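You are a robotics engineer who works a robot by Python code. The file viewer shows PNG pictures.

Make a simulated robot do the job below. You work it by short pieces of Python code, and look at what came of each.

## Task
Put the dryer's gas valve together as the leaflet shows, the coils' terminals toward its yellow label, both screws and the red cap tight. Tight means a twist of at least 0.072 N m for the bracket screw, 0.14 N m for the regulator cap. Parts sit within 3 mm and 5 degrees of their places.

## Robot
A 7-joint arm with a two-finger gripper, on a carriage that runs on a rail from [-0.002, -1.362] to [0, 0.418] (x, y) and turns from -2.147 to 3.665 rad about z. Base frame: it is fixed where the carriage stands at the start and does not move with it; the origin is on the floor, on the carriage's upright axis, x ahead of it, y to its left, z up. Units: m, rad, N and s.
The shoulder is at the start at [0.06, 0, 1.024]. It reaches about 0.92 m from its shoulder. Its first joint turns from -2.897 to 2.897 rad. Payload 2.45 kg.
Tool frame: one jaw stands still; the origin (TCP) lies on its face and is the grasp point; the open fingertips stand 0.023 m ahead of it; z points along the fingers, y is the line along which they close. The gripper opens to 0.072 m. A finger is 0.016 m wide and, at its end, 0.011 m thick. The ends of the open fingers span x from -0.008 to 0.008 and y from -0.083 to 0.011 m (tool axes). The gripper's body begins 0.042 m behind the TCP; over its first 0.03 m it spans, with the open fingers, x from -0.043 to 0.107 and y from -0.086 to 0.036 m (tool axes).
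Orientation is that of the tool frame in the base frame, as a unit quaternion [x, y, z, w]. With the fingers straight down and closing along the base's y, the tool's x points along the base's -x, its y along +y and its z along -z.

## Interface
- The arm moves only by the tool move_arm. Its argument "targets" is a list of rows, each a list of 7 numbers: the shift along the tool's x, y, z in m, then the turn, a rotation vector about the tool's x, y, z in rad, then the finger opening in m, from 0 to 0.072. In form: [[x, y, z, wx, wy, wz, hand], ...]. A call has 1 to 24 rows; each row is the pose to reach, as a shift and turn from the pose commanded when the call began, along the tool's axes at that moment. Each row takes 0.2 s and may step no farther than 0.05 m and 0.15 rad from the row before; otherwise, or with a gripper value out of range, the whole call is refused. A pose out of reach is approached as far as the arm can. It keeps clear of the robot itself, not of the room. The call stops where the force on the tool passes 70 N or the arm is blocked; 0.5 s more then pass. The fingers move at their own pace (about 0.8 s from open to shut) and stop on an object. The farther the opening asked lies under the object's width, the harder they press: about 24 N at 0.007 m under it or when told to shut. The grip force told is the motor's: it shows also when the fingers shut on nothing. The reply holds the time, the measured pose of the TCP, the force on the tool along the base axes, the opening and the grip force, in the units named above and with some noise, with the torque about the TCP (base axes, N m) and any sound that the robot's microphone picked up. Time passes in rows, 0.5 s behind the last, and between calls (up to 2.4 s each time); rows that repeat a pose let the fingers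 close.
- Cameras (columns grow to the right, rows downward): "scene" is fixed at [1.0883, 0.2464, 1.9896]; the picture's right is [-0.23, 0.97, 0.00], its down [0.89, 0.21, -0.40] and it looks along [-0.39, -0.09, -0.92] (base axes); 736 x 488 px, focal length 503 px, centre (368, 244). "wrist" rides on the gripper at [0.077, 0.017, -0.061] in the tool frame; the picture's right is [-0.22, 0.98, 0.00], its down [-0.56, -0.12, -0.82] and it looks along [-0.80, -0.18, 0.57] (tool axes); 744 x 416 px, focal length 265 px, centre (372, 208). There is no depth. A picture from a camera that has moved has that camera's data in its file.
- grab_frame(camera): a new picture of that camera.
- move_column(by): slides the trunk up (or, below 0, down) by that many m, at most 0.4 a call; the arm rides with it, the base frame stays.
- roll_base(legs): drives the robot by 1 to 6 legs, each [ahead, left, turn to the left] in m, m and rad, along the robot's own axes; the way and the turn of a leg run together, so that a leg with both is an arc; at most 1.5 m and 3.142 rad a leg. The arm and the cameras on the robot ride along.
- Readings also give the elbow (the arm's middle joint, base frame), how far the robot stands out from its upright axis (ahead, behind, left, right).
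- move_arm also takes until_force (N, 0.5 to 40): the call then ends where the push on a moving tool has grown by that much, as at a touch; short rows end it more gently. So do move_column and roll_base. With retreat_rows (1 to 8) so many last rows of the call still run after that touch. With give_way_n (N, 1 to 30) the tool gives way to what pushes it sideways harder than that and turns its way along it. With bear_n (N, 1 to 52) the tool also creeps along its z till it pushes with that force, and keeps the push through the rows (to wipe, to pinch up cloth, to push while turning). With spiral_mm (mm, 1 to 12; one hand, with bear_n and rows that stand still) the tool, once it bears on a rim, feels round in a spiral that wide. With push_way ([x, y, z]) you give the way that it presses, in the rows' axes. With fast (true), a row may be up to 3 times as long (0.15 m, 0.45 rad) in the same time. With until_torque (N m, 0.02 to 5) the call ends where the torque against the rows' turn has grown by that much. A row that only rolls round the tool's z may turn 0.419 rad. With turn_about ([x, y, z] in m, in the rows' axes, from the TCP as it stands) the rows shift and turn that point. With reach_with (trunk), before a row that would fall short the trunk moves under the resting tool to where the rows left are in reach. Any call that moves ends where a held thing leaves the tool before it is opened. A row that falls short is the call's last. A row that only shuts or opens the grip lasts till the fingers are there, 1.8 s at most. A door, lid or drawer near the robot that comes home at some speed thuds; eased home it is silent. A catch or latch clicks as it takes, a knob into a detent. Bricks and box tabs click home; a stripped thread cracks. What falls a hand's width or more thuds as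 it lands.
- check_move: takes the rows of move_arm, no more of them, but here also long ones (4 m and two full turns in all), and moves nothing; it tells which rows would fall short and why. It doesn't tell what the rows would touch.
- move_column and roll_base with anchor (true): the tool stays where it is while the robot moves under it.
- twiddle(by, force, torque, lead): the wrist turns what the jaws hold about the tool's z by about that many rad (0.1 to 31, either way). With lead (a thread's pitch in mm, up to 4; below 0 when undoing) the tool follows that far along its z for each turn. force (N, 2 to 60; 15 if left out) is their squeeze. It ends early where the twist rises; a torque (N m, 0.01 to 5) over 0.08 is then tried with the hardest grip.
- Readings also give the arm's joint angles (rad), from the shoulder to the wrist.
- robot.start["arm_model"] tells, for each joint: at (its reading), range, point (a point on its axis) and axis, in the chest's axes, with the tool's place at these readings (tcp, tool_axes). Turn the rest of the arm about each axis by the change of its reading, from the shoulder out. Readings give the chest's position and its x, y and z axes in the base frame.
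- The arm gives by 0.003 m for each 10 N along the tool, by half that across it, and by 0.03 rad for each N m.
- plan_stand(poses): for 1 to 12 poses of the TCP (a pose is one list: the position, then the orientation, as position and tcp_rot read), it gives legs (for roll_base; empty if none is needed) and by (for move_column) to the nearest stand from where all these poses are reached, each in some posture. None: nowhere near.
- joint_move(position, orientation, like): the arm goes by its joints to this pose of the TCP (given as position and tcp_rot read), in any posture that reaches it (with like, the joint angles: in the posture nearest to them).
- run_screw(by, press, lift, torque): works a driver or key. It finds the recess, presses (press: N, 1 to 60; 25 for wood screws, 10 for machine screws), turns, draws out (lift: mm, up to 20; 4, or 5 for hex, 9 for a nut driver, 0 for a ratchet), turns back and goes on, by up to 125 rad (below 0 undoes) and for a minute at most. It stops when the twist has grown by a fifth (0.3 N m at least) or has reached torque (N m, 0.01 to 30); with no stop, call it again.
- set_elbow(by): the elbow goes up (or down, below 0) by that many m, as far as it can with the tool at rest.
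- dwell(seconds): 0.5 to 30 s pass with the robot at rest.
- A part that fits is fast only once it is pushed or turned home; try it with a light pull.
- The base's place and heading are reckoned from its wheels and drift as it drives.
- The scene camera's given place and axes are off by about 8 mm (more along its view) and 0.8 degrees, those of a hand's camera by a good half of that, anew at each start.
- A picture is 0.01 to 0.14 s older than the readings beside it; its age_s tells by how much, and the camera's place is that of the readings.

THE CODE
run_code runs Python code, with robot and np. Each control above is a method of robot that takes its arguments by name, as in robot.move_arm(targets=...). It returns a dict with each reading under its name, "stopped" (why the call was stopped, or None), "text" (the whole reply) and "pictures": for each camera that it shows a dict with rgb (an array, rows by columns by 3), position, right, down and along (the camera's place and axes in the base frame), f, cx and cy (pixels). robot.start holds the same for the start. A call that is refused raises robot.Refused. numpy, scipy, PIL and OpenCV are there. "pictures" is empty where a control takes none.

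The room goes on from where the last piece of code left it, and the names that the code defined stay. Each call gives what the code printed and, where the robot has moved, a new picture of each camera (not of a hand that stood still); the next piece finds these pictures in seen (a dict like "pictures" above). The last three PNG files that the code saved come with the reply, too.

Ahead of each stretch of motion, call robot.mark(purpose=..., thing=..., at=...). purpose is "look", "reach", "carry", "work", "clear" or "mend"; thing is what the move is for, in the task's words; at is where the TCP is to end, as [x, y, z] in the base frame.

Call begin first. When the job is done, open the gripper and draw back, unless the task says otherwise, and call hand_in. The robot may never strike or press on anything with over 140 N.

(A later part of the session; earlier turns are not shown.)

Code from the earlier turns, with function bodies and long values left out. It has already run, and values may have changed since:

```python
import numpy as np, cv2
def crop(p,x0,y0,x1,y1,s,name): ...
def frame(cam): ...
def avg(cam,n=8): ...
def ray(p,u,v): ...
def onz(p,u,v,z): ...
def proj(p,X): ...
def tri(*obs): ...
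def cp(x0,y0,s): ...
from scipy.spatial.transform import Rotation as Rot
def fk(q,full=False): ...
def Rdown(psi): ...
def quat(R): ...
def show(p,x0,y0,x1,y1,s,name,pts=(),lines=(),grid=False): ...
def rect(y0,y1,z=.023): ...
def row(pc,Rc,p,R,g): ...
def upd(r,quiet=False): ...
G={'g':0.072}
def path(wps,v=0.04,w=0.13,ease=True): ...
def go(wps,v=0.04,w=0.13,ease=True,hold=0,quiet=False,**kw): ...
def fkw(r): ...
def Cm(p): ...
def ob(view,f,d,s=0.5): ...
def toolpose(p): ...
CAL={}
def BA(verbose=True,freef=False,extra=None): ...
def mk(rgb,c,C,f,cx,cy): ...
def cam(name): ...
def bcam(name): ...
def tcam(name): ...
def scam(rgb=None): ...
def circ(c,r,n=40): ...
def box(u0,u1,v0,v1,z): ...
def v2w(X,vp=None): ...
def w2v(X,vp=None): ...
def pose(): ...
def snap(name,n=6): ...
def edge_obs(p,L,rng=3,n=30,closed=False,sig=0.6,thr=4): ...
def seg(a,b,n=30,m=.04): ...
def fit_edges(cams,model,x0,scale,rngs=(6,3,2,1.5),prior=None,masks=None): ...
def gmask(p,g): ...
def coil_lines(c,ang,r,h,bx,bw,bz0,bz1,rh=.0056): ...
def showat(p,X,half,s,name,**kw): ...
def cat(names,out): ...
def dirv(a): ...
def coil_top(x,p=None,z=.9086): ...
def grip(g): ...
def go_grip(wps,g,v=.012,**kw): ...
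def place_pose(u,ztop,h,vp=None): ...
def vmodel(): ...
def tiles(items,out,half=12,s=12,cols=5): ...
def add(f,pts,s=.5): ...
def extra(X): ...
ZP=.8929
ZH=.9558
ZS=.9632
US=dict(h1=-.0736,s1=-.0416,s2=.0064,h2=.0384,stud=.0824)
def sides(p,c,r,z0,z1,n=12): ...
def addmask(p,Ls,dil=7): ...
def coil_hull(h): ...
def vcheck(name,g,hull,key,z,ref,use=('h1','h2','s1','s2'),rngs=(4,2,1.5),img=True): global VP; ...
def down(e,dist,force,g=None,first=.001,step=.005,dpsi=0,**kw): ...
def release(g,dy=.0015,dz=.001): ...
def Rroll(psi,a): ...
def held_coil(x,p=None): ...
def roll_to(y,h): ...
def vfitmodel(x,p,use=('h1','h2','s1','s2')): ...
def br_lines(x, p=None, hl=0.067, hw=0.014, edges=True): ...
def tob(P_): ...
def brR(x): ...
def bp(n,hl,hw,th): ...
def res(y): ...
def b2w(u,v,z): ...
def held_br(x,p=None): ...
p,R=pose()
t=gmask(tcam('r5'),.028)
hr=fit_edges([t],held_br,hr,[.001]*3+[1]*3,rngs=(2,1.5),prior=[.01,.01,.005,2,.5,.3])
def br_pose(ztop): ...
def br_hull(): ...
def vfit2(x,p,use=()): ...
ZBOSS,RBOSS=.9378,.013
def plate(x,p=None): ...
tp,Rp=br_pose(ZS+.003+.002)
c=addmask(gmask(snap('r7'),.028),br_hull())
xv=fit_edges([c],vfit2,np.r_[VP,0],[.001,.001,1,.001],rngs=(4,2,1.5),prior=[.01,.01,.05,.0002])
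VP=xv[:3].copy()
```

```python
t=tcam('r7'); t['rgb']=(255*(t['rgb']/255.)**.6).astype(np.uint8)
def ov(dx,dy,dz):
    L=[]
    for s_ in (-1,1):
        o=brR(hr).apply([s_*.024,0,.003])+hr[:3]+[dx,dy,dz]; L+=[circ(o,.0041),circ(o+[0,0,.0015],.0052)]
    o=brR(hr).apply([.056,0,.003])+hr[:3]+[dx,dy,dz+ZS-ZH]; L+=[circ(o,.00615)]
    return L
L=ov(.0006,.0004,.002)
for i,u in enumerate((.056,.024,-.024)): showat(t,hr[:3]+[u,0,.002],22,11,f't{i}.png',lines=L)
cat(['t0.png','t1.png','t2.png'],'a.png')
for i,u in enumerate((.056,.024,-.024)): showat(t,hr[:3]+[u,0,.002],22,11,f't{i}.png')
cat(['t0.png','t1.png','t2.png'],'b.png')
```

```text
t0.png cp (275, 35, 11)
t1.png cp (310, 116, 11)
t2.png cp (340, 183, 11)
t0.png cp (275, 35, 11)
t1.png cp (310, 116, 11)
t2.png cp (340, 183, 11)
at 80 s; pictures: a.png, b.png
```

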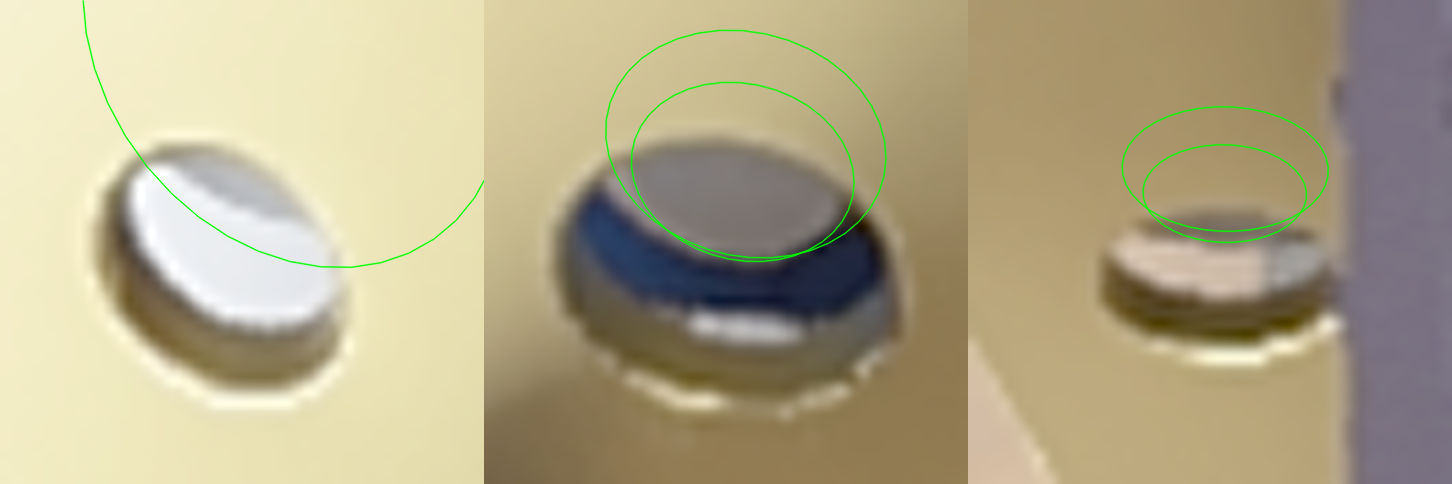

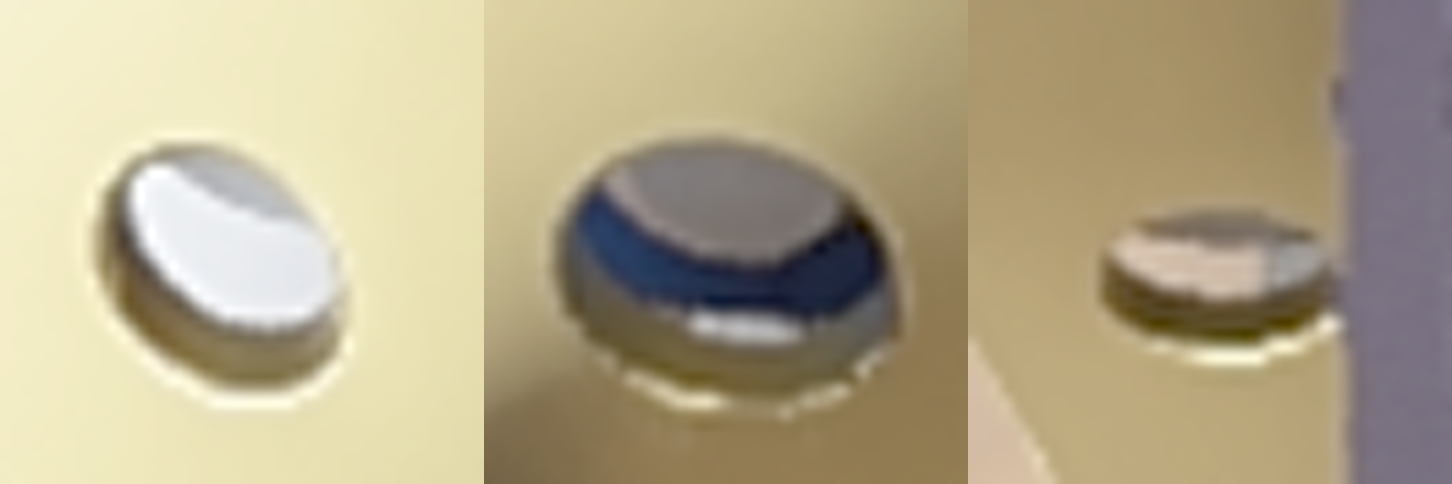

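```python
down([.0008,.0001],.013,3.5,first=.0004,step=.002)
c=snap('r8'); t=gmask(tcam('r8'),.028)
hr2=fit_edges([t],held_br,hr,[.001]*3+[1]*3,rngs=(4,2,1.5),prior=[.01,.01,.005,2,3,2])
print('bracket top',c['tp']+c['tR']@hr2[:3])
show(c,220,0,460,250,4,'a.png')
```

```text
p=[0.7256 0.4958 0.9797] psi=144.7 z=[ 0.001  0.002 -1.   ] | t: 82.0 | force: [0.3, -0.1, 0.5] | moment: [-0.07, -0.05, 0.0] | grip_width: 0.0273 | grip_force: 21.9 | joint angles: [-0.199, 1.04, -0.19, 1.031, -0.169, 1.278, 0.283] | elbow: [0.4207, 0.479, 1.2816] | joints allow a turn about the tool's z of: [3.84, -3.665] | trunk travel left (down, up): [-0.59, 0.0] | robot x, y, heading: [0.0009, 0.4105, 0.009] | stopped in row 8: the force on the tool changed by as much as was asked; the commanded pose now lies on the row's line, as far along as the tool got
fit [-0.00697, -0.01395, 0.021, -0.55172, 0.0813, -0.18288] n 137 inl 119 med 0.23 sd [8e-05, 8e-05, 0.00017, 0.07212, 0.42615, 0.12587]
bracket top [0.72403803 0.48132986 0.95932458]
at 82 s; pictures: scene, wrist, a.png
```

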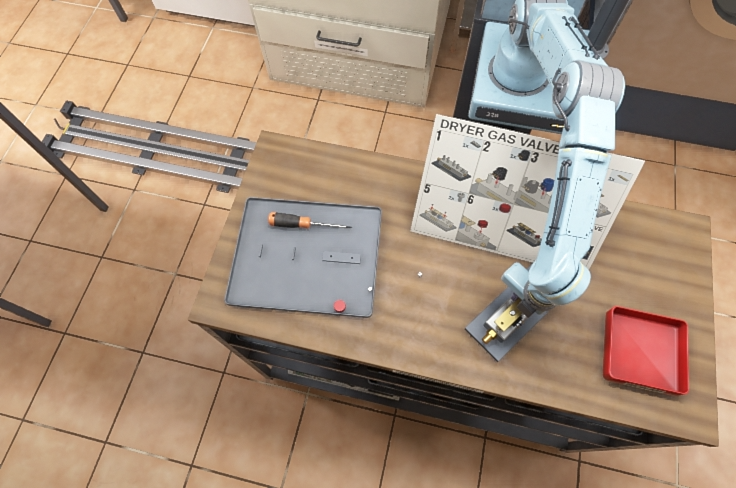

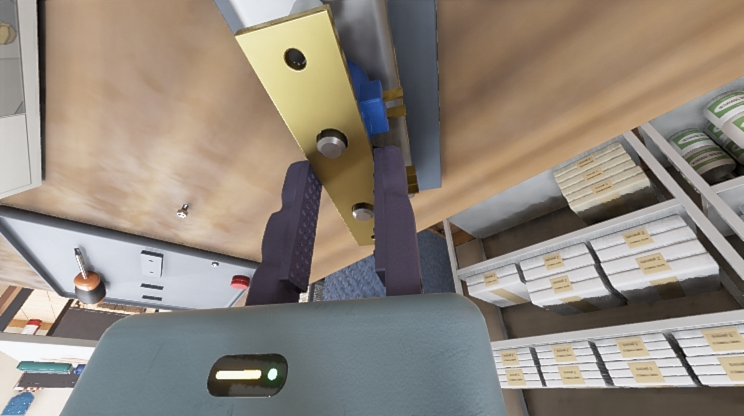

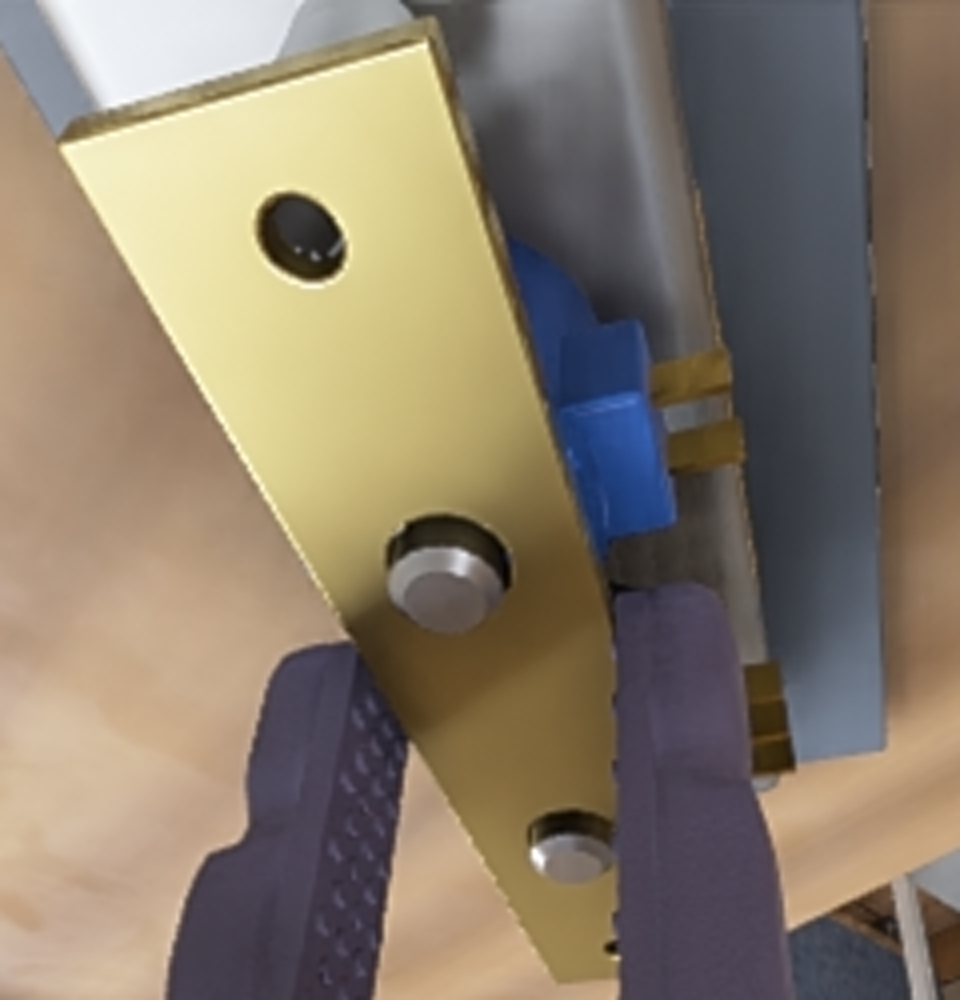

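```python
robot.mark(purpose='clear',thing='bracket',at=[0.727,0.497,1.0])
g=.036; G['g']=g
upd(robot.move_arm(targets=[[0,0,0,0,0,0,g],[0,.002,-.001,0,0,0,g],[0,.0025,-.008,0,0,0,g],[0,.0025,-.02,0,0,0,g]]),True)
c=gmask(snap('r9'),g); show(c,220,0,460,250,4,'b.png')
sB=scam(); Xs=CAL['X']['scr2'].copy(); showat(sB,Xs,15,10,'c.png',pts=[Xs])
Rs=Rdown(145.3); ts=Xs-Rs@[0,-.0045,.0205]
robot.mark(purpose='reach',thing='bracket screw',at=ts.round(4).tolist())
go([([.715,.43,1.02],Rs,.03),([.685,.30,.985],Rs,.022),(ts+Rs@[0,.003,-.014],Rs,.02,.025)])
c=gmask(snap('s1'),.02)
def screw_lines(X,rh=.004,hh=.003,L=.012): return [circ(X,rh),circ(X-[0,0,hh],rh),circ(X-[0,0,L],.002)]
f=showat(c,Xs-[0,0,.005],30,18,'a.png',lines=screw_lines(Xs))
```

```text
c.png cp (405, 258, 10)
p=[0.6777 0.2669 0.9267] psi=145.3 z=[ 0.001  0.002 -1.   ] | t: 86.1 | force: [-0.7, -0.3, 0.0] | moment: [0.01, -0.02, -0.02] | grip_width: 0.0201 | grip_force: 0.3 | joint angles: [0.159, 1.016, -0.154, 1.265, -0.098, 1.019, -0.01] | elbow: [0.4188, 0.3521, 1.2908] | joints allow a turn about the tool's z of: [4.363, -3.491] | trunk travel left (down, up): [-0.59, 0.0] | robot x, y, heading: [0.0009, 0.4105, 0.009]
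a.png cp (332, 109, 18)
at 86 s; pictures: scene, wrist, b.png, c.png, a.png
```

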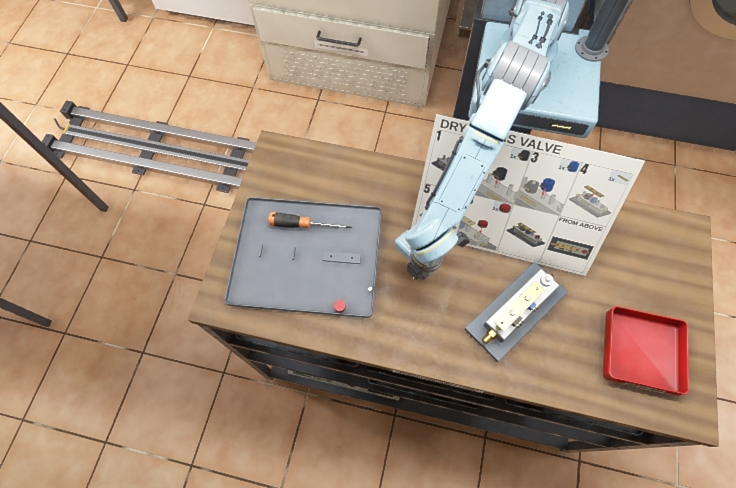

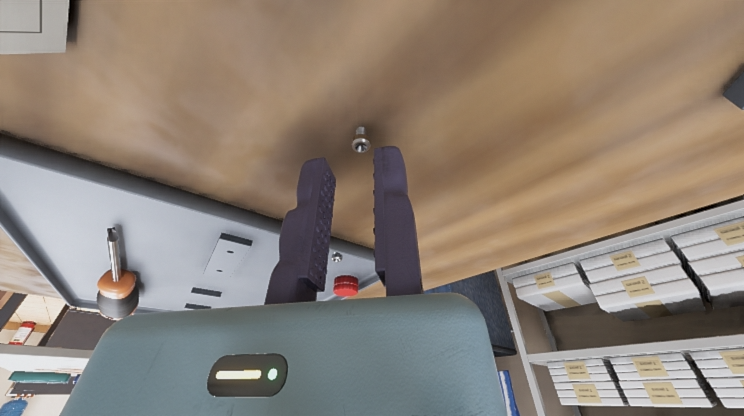

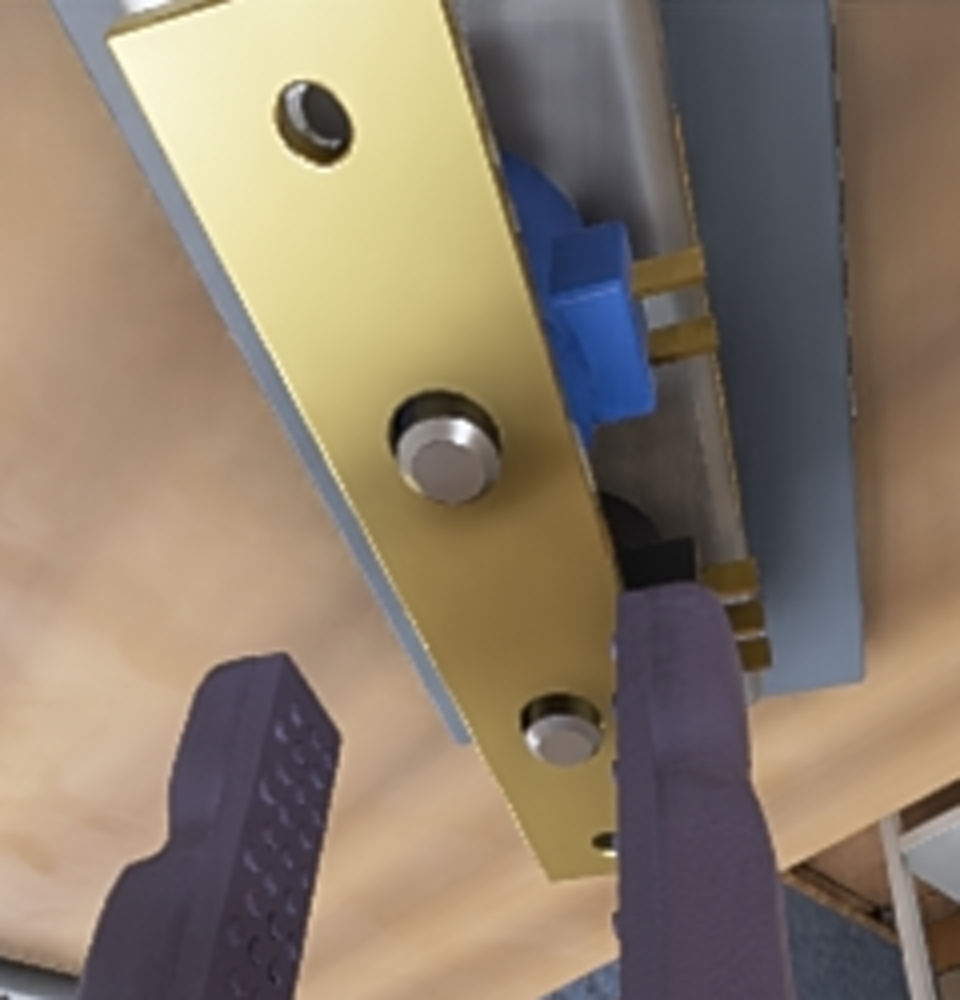

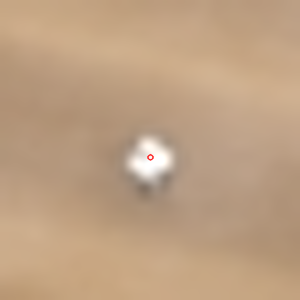

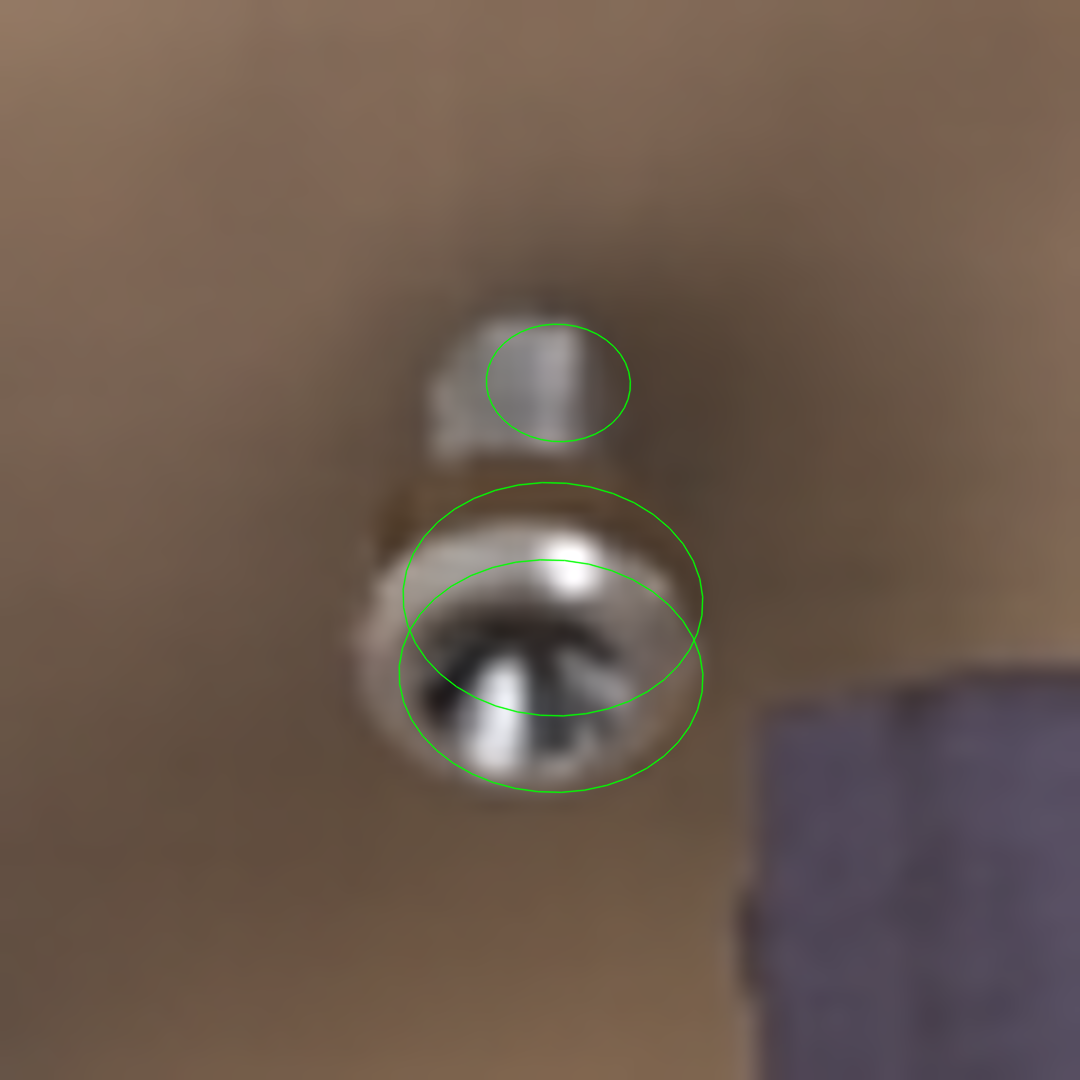

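```python
def screw_lines(X,rh=.0044,h0=.0009,hh=.0035,L=.0115): return [circ(X,.0033),circ(X-[0,0,h0],rh),circ(X-[0,0,hh],rh),circ(X-[0,0,L],.0025)]
ns=[]
for i,v in enumerate(('k4','k8','b6','r8')):
    cc=bcam(v) if v in CAL['cams'] else cam(v)
    showat(cc,Xs-[0,0,.005],14,13,f't{i}.png',lines=screw_lines(Xs) if v=='k4' else ()); ns.append(f't{i}.png')
cat(ns,'b.png')
cc=bcam('k4'); showat(cc,Xs-[0,0,.005],14,26,'t0.png');showat(cc,Xs-[0,0,.005],14,26,'t1.png',lines=screw_lines(Xs)); cat(['t0.png','t1.png'],'c.png')
Xs2=onz(c,*f(523,677),.8924); print(Xs2,c['tR'].T@(Xs2-c['tp']))
showat(c,Xs-[0,0,.005],30,14,'a.png',lines=screw_lines(Xs2))
```

```text
t0.png cp (425, 245, 13)
t1.png cp (526, 204, 13)
t2.png cp (352, 251, 13)
t3.png cp (169, 197, 13)
t0.png cp (425, 245, 26)
t1.png cp (425, 245, 26)
[0.67425042 0.26174498 0.8924    ] [ 0.00019398 -0.00710106  0.03463728]
a.png cp (332, 109, 14)
at 86 s; pictures: b.png, c.png, a.png
```

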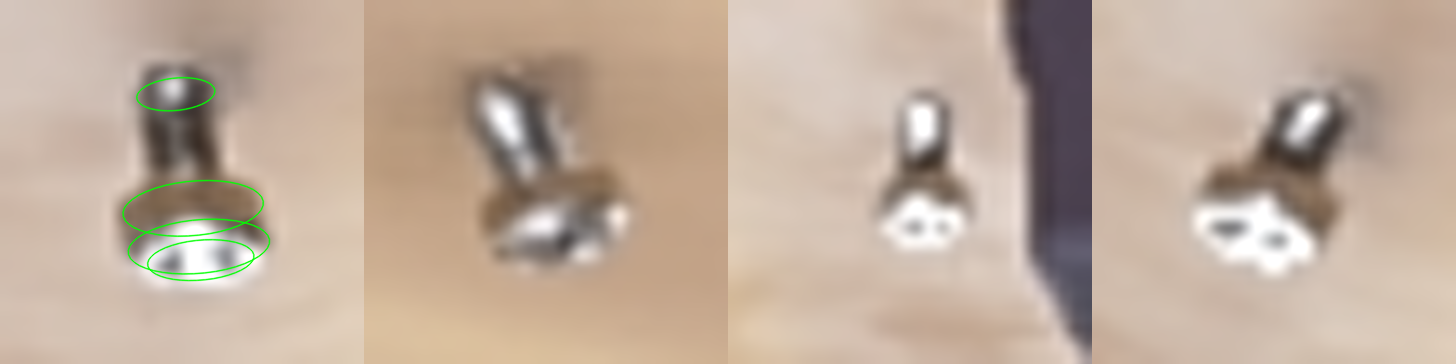

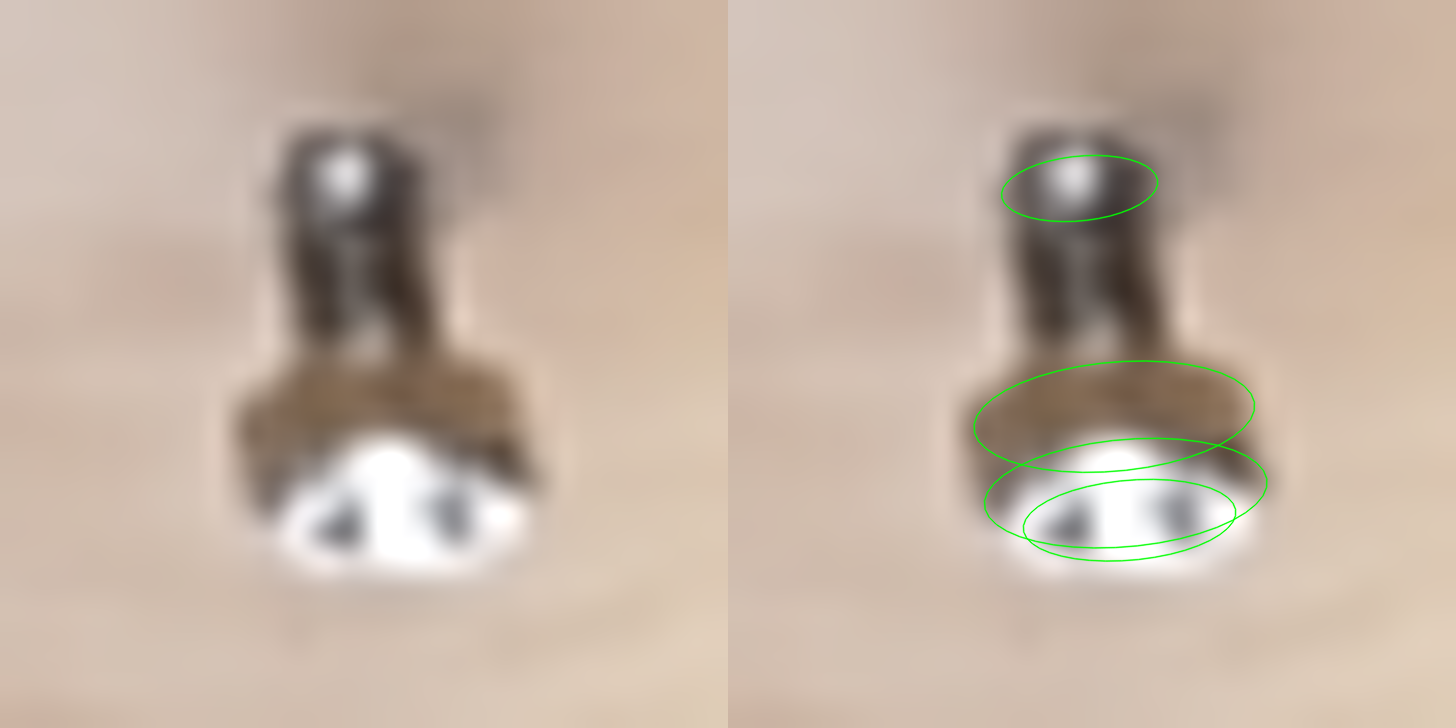

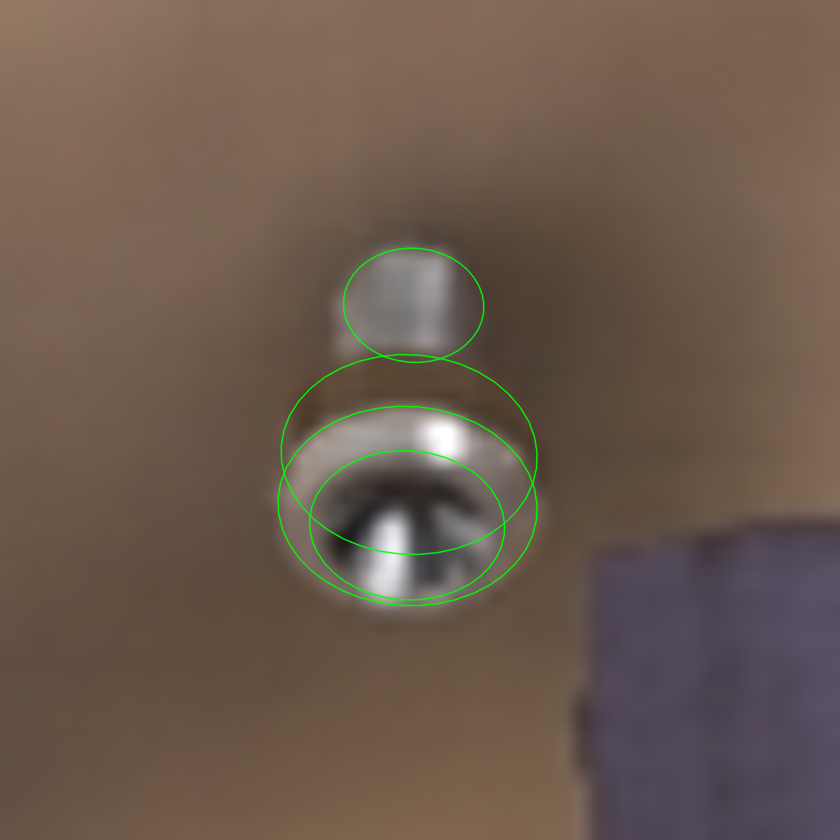

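```python
def screw_lines(X,rh=.00455,h0=.0008,hh=.0037,L=.012): return [circ(X,.0033),circ(X-[0,0,h0],rh),circ(X-[0,0,hh],rh),circ(X-[0,0,L],.0023)]
Xs=Xs2.copy(); p,R=pose()
go([(Xs-R@[0,-.0068,.0199],R,.016)],v=.007)
c=gmask(snap('s2'),.016)
f=showat(c,Xs-[0,0,.003],36,15,'a.png',lines=screw_lines(Xs)); print(c['tR'].T@(Xs-c['tp']))
```

```text
p=[0.6781 0.2686 0.912 ] psi=145.3 z=[-0.001  0.003 -1.   ] | t: 87.4 | force: [1.0, -0.7, -0.1] | moment: [0.0, 0.01, 0.0] | grip_width: 0.0161 | grip_force: 0.1 | joint angles: [0.161, 1.038, -0.15, 1.269, -0.087, 0.99, -0.002] | elbow: [0.4257, 0.3503, 1.2777] | joints allow a turn about the tool's z of: [4.363, -3.491] | trunk travel left (down, up): [-0.59, 0.0] | robot x, y, heading: [0.0009, 0.4105, 0.009]
a.png cp (322, 129, 15)
[-0.00045033 -0.00839395  0.02025601]
at 87 s; pictures: scene, wrist, a.png
```

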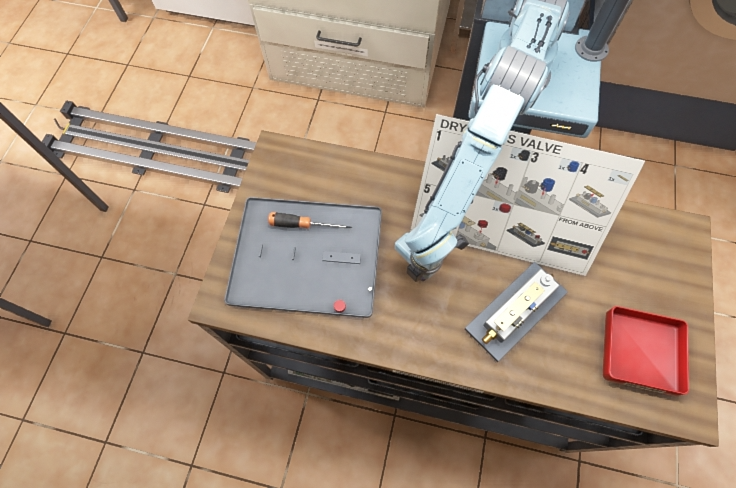

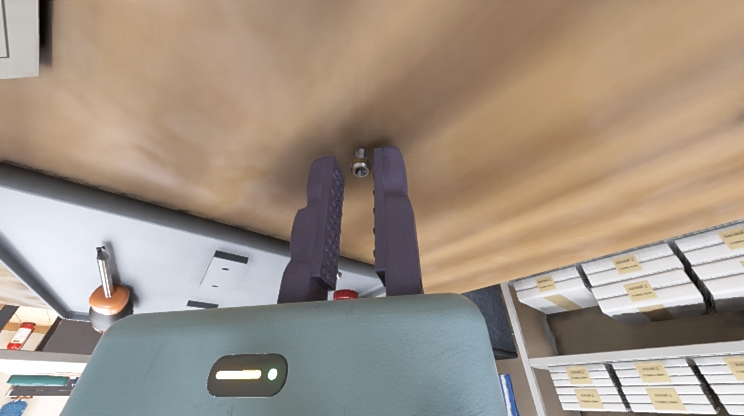

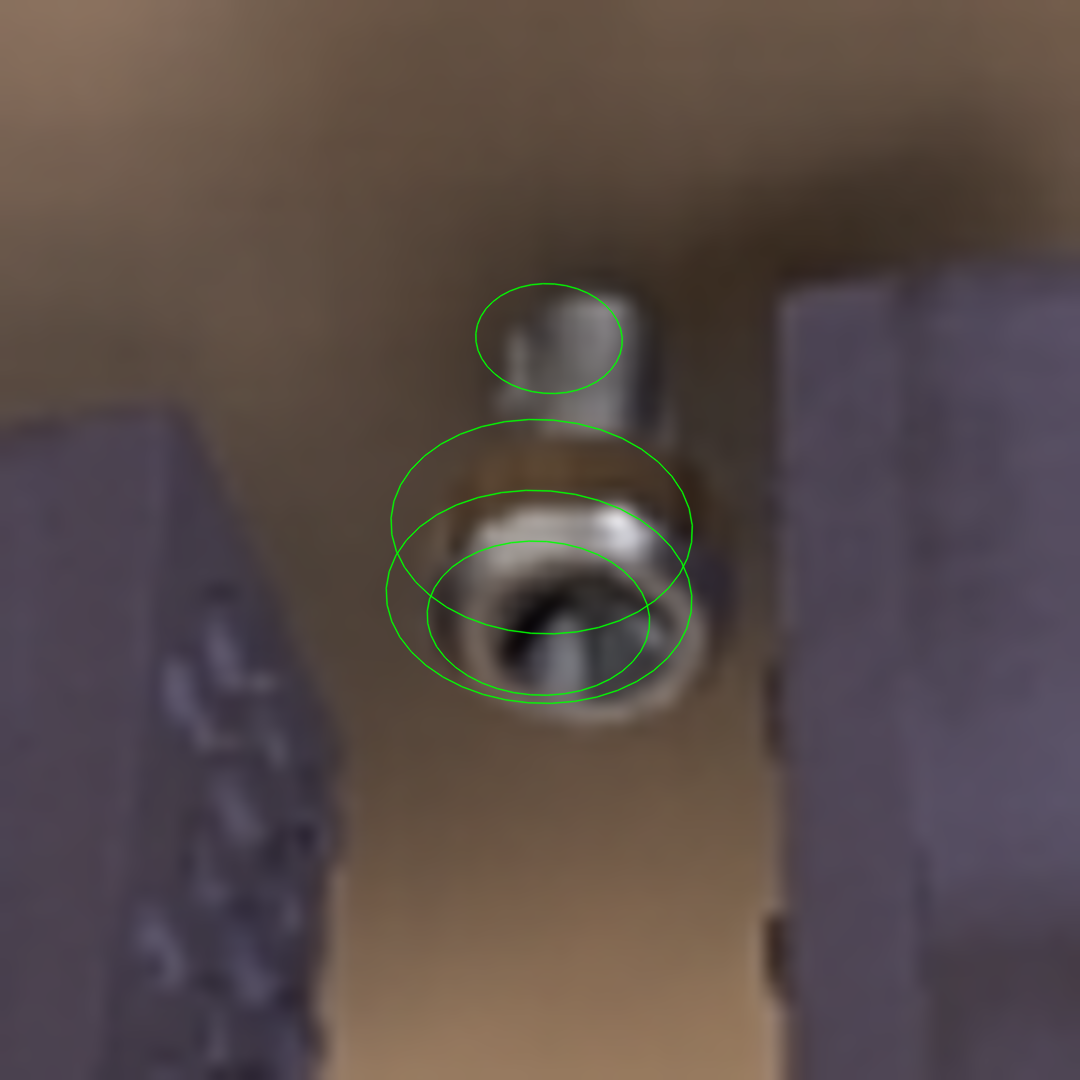

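```python
t=tcam('s2'); hs=onz(t,*f(583,640),.0201); print(hs)
dy=float(hs[1]+.0049); dx=float(hs[0])*.7
upd(robot.move_arm(targets=[[dx*.6,dy*.6,0,0,0,0,.016],[dx,dy,0,0,0,0,.016],[dx,dy,0,0,0,0,.0125],[dx,dy,0,0,0,0,0.0]])); G['g']=0.
c=snap('s3'); t=tcam('s3')
def screw_t(h,tx=0,ty=0):
    R=Rot.from_euler('xy',[tx,ty],degrees=True); return [R.apply(l*[1,1,-1])+h for l in screw_lines(np.zeros(3))]
hs=np.array([0,-.0046,.0201])
f=showat(t,hs+[0,0,.003],30,18,'a.png',lines=screw_t(hs))
```

```text
[-0.00144404 -0.00727105  0.0201    ]
p=[0.6774 0.2652 0.9124] psi=145.3 z=[ 0.001  0.002 -1.   ] | t: 88.6 | force: [0.5, -0.3, 0.0] | mean force: [0.27, 0.16, 0.18] | moment: [0.0, -0.02, -0.01] | grip_width: 0.0079 | grip_force: 24.3 | joint angles: [0.166, 1.038, -0.15, 1.269, -0.087, 0.988, -0.007] | elbow: [0.4254, 0.3484, 1.2804] | joints allow a turn about the tool's z of: [4.363, -3.491] | trunk travel left (down, up): [-0.59, 0.0] | robot x, y, heading: [0.0009, 0.4105, 0.009]
a.png cp (336, 133, 18)
at 89 s; pictures: scene, wrist, a.png
```

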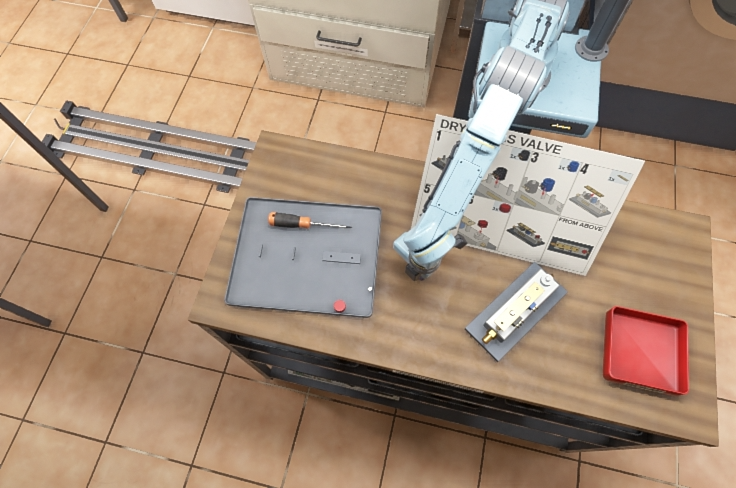

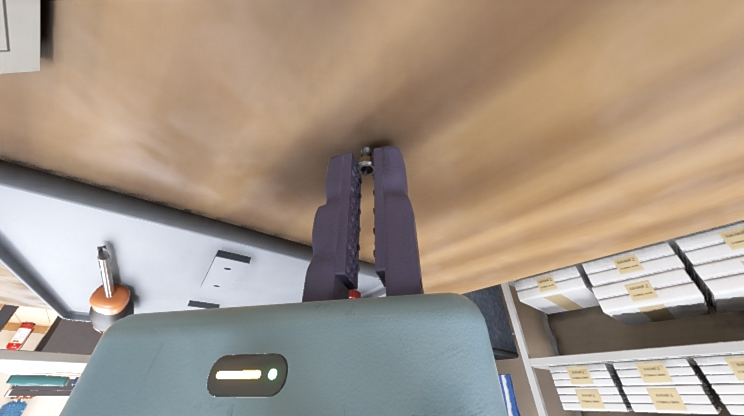

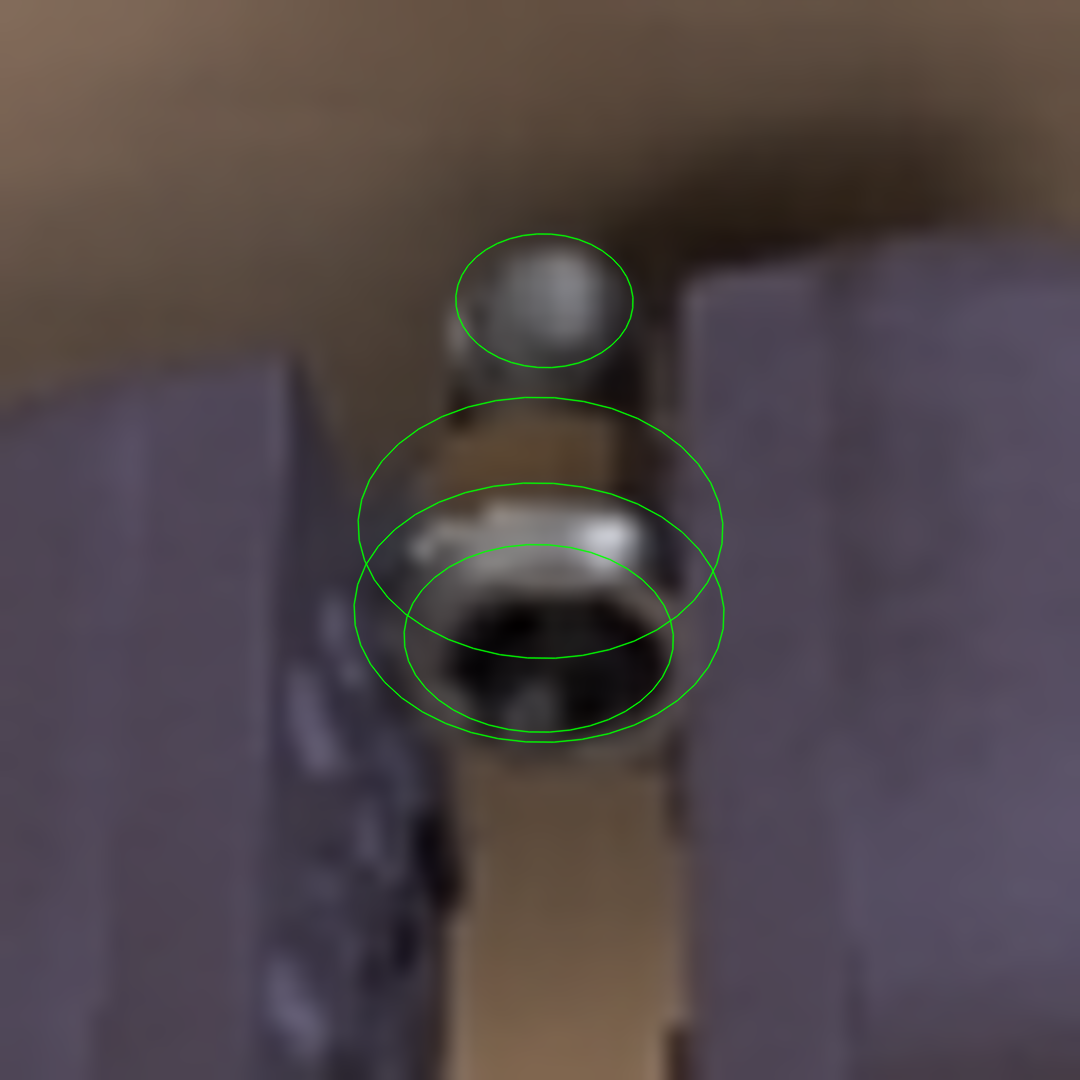

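```python
hs=np.array([-.0007,-.0044,.0201]); tip=hs+[0,0,.012]; ZB=.9590
VP=np.array([.7100,.4905,145.33])
def screw_pose(k,ztip,psi=145.3):
    R=Rdown(psi); return v2w([US[k],0,ztip])-R@tip,R
tp,Rp=screw_pose('h2',ZB+.005)
robot.mark(purpose='carry',thing='bracket screw',at=(tp-[0,0,.008]).round(4).tolist())
p,R=pose()
go([(p+[0,0,.025],R,0,.015),([.678,.35,1.0],R,0),(tp+[0,-.03,.02],Rp,0),(tp,Rp,0,.018)])
def brcheck(name,k,g=.008,img=True,show_screw=True):
    c=gmask(snap(name),g); addmask(c,screw_t(hs))
    x0=np.r_[v2w([US['mid'],0,ZB]),VP[2],0,0]
    def m(x,p):
        L=br_lines(x,hl=.066,hw=.0138)[2:]
        return L+[circ(brR(x).apply([s*.024+x[6],x[7+(s>0)],ZS-ZB])+x[:3],.0035,24) for s in(-1,1)]
    x=fit_edges([c],m,np.r_[x0,0,0,0],[.001]*3+[1]*3+[.001]*3,rngs=(5,3,2,1.5),prior=[.01,.01,.0003,1,.1,.1,.0003,.0003,.0003])
    h=brR(x).apply([.056 if k=='h2' else -.056,0,0])+x[:3]; e=c['tR'].T@(h-c['tp'])-tip
    print('hole',h.round(4),'hole-tip in tool mm',(e*1e3).round(2),'tool z',c['tR'][:,2].round(4))
    if img:
        L=m(x,c)+([l@c['tR'].T+c['tp'] for l in screw_t(hs)] if show_screw else [])
        showat(c,h,32,11,'t0.png',lines=L); showat(c,h,32,11,'t1.png'); cat(['t0.png','t1.png'],'a.png')
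    return c,e,x
c,e,x=brcheck('s4','h2')
```

```text
p=[0.6809 0.5169 0.9982] psi=145.3 z=[ 0.001  0.002 -1.   ] | t: 91.3 | force: [-0.5, 0.2, 0.4] | moment: [-0.01, 0.02, -0.05] | grip_width: 0.0079 | grip_force: 24.3 | joint angles: [-0.257, 0.901, -0.188, 1.278, -0.133, 1.148, 0.34] | elbow: [0.3881, 0.4974, 1.3292] | joints allow a turn about the tool's z of: [4.014, -3.84] | trunk travel left (down, up): [-0.59, 0.0] | robot x, y, heading: [0.0009, 0.4105, 0.009]
fit [0.72473, 0.48008, 0.95913, 145.39311, 0.01074, -0.01805, 0.0, 0.0, 0.0] n 45 inl 38 med 0.14 sd [0.00025, 0.00037, 0.00047, 0.21953, 0.13337, 0.13863, 0.0004, 0.0004, 0.0004]
hole [0.6786 0.5119 0.9591] hole-tip in tool mm [-0.64 -0.92  7.78] tool z [ 3.0e-04  2.9e-03 -1.0e+00]
t0.png cp (333, 109, 11)
t1.png cp (333, 109, 11)
at 91 s; pictures: scene, wrist, a.png
```

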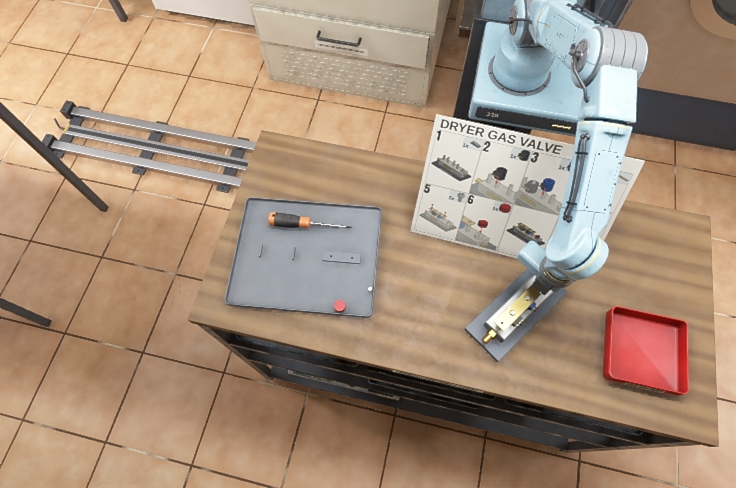

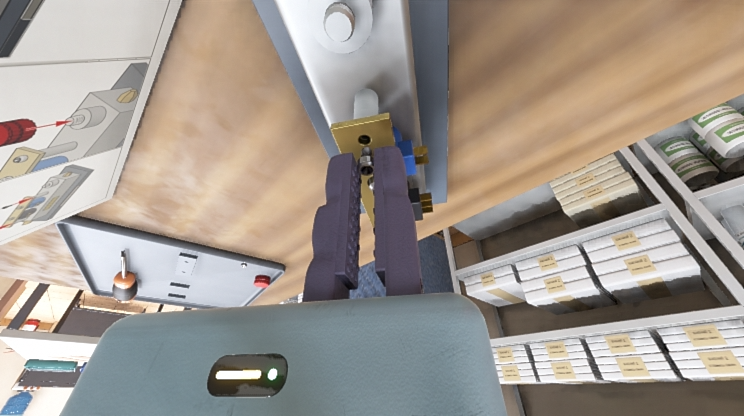

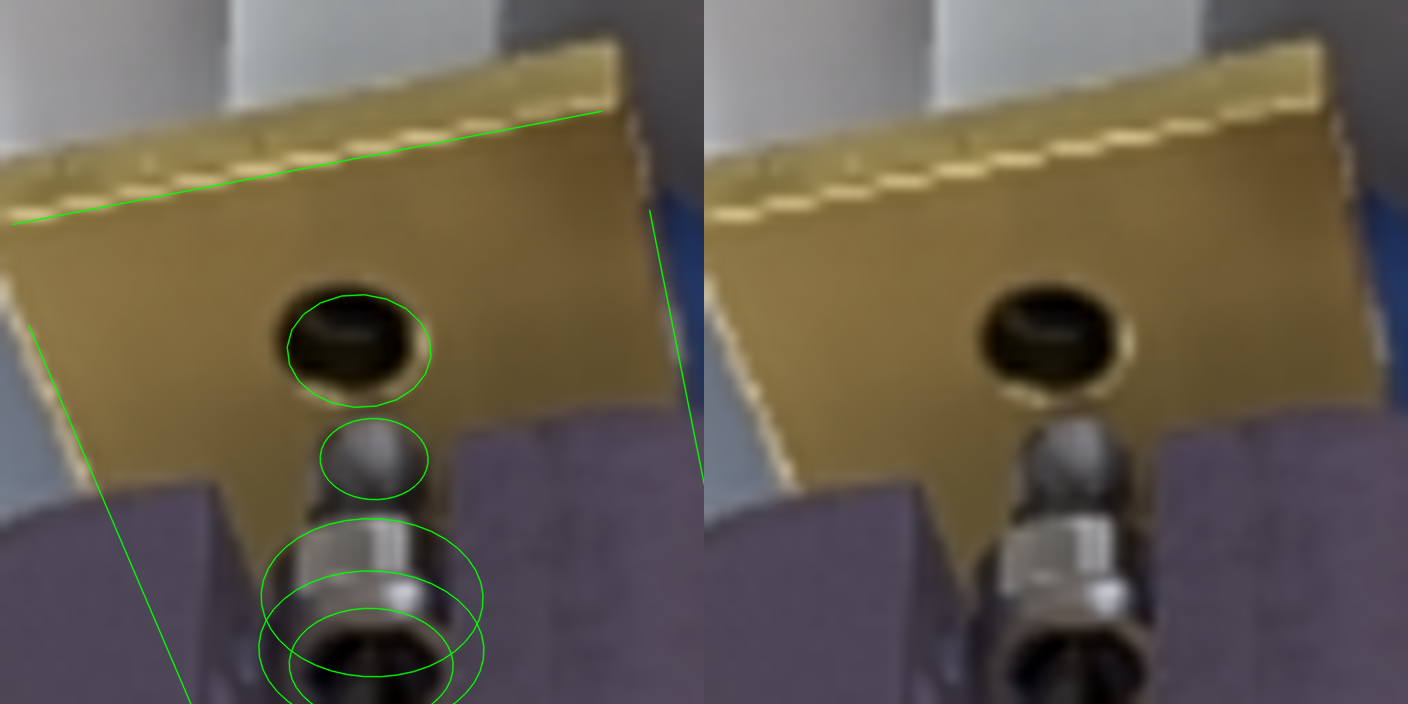

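```python
def rel(rows,**kw):
    return upd(robot.move_arm(targets=[[float(a) for a in (list(r)+[0]*(6-len(r)))]+[G['g']] for r in rows],**kw))
rel([[-.0003,-.0011,.004],[-.00035,-.0012,.0068]])
c,e,x=brcheck('s5','h2')
```

```text
p=[0.6806 0.5151 0.9905] psi=145.3 z=[ 0.001  0.002 -1.   ] | t: 92.0 | force: [0.6, -0.2, 0.0] | moment: [0.01, 0.0, -0.01] | grip_width: 0.0079 | grip_force: 23.8 | joint angles: [-0.251, 0.909, -0.185, 1.285, -0.124, 1.127, 0.342] | elbow: [0.3921, 0.4912, 1.326] | joints allow a turn about the tool's z of: [4.014, -3.84] | trunk travel left (down, up): [-0.59, 0.0] | robot x, y, heading: [0.0009, 0.4105, 0.009]
fit [0.72527, 0.48025, 0.95911, 145.07954, 0.03773, 0.00238, 0.0, 0.0, 0.0] n 29 inl 28 med 0.11 sd [0.00027, 0.0004, 0.00049, 0.44408, 0.16255, 0.13344, 0.0004, 0.0004, 0.0004]
hole [0.6794 0.5123 0.9591] hole-tip in tool mm [ 0.63  1.1  -0.24] tool z [ 0.0011  0.003  -1.    ]
t0.png cp (336, 117, 11)
t1.png cp (336, 117, 11)
at 92 s; pictures: scene, wrist, a.png
```

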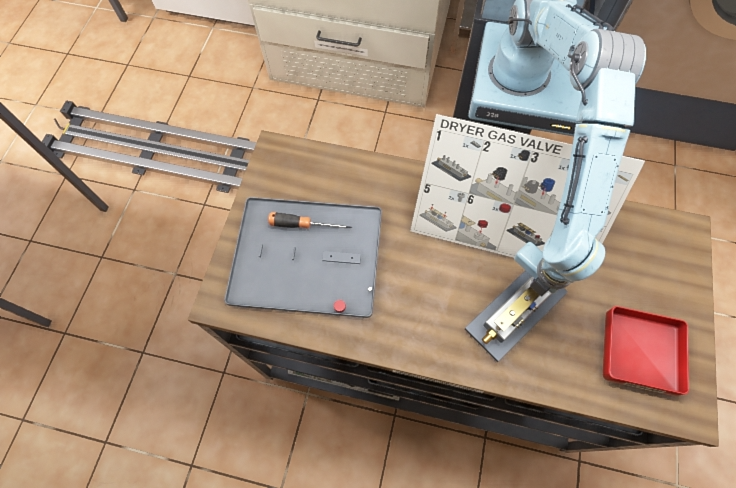

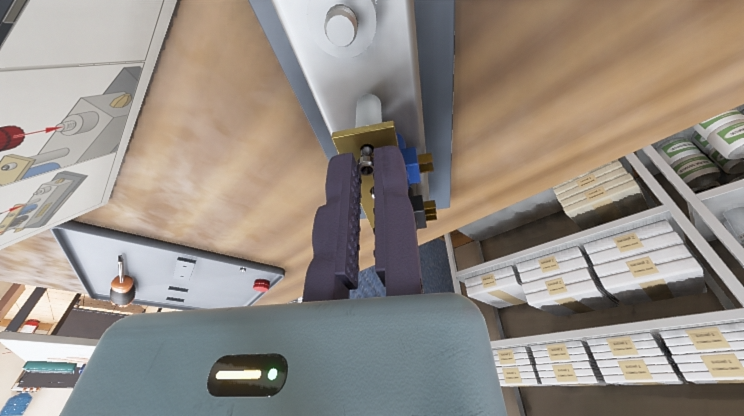

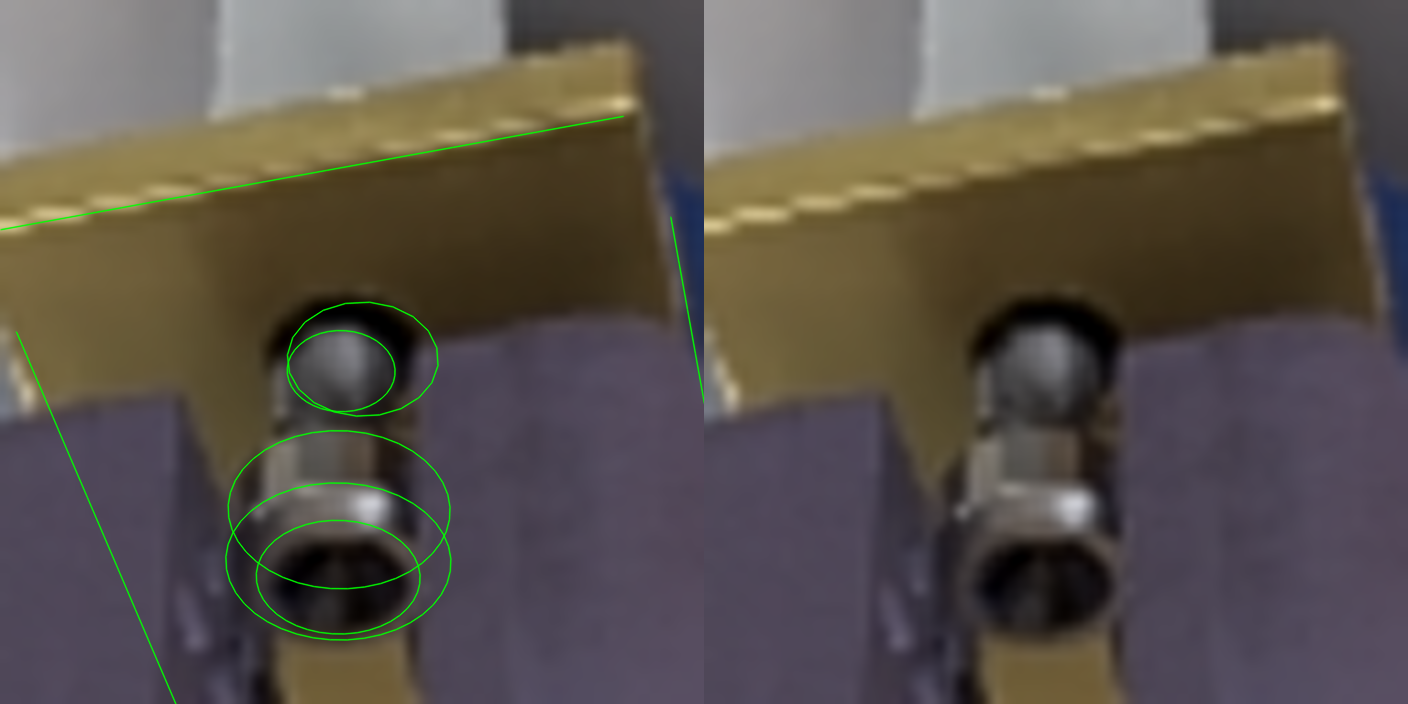

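```python
rel([[.0002,.0002,d] for d in (.001,.002,.003,.004,.005,.006,.007)],until_force=3)
c,e,x=brcheck('s6','h2')
```

```text
p=[0.6805 0.5155 0.9867] psi=145.3 z=[ 0.001  0.002 -1.   ] | t: 93.4 | force: [0.0, 0.3, -0.3] | moment: [0.03, -0.01, 0.0] | grip_width: 0.0079 | grip_force: 23.7 | joint angles: [-0.253, 0.915, -0.185, 1.286, -0.12, 1.119, 0.346] | elbow: [0.394, 0.4982, 1.3244] | joints allow a turn about the tool's z of: [4.014, -3.84] | trunk travel left (down, up): [-0.589, 0.001] | robot x, y, heading: [0.0009, 0.4105, 0.009] | stopped in row 4: the force on the tool changed by as much as was asked; the commanded pose now lies on the row's line, as far along as the tool got
fit [0.72435, 0.47959, 0.959, 145.33123, 0.0007, 0.00029, 0.0, 0.0, 0.0] n 27 inl 27 med 0.09 sd [0.00027, 0.0004, 0.0004, 0.54017, 0.13297, 0.13333, 0.0004, 0.0004, 0.0004]
hole [0.6783 0.5114 0.959 ] hole-tip in tool mm [-0.12 -0.2  -3.79] tool z [ 4.0e-04  3.2e-03 -1.0e+00]
t0.png cp (334, 124, 11)
t1.png cp (334, 124, 11)
at 93 s; pictures: scene, wrist, a.png
```

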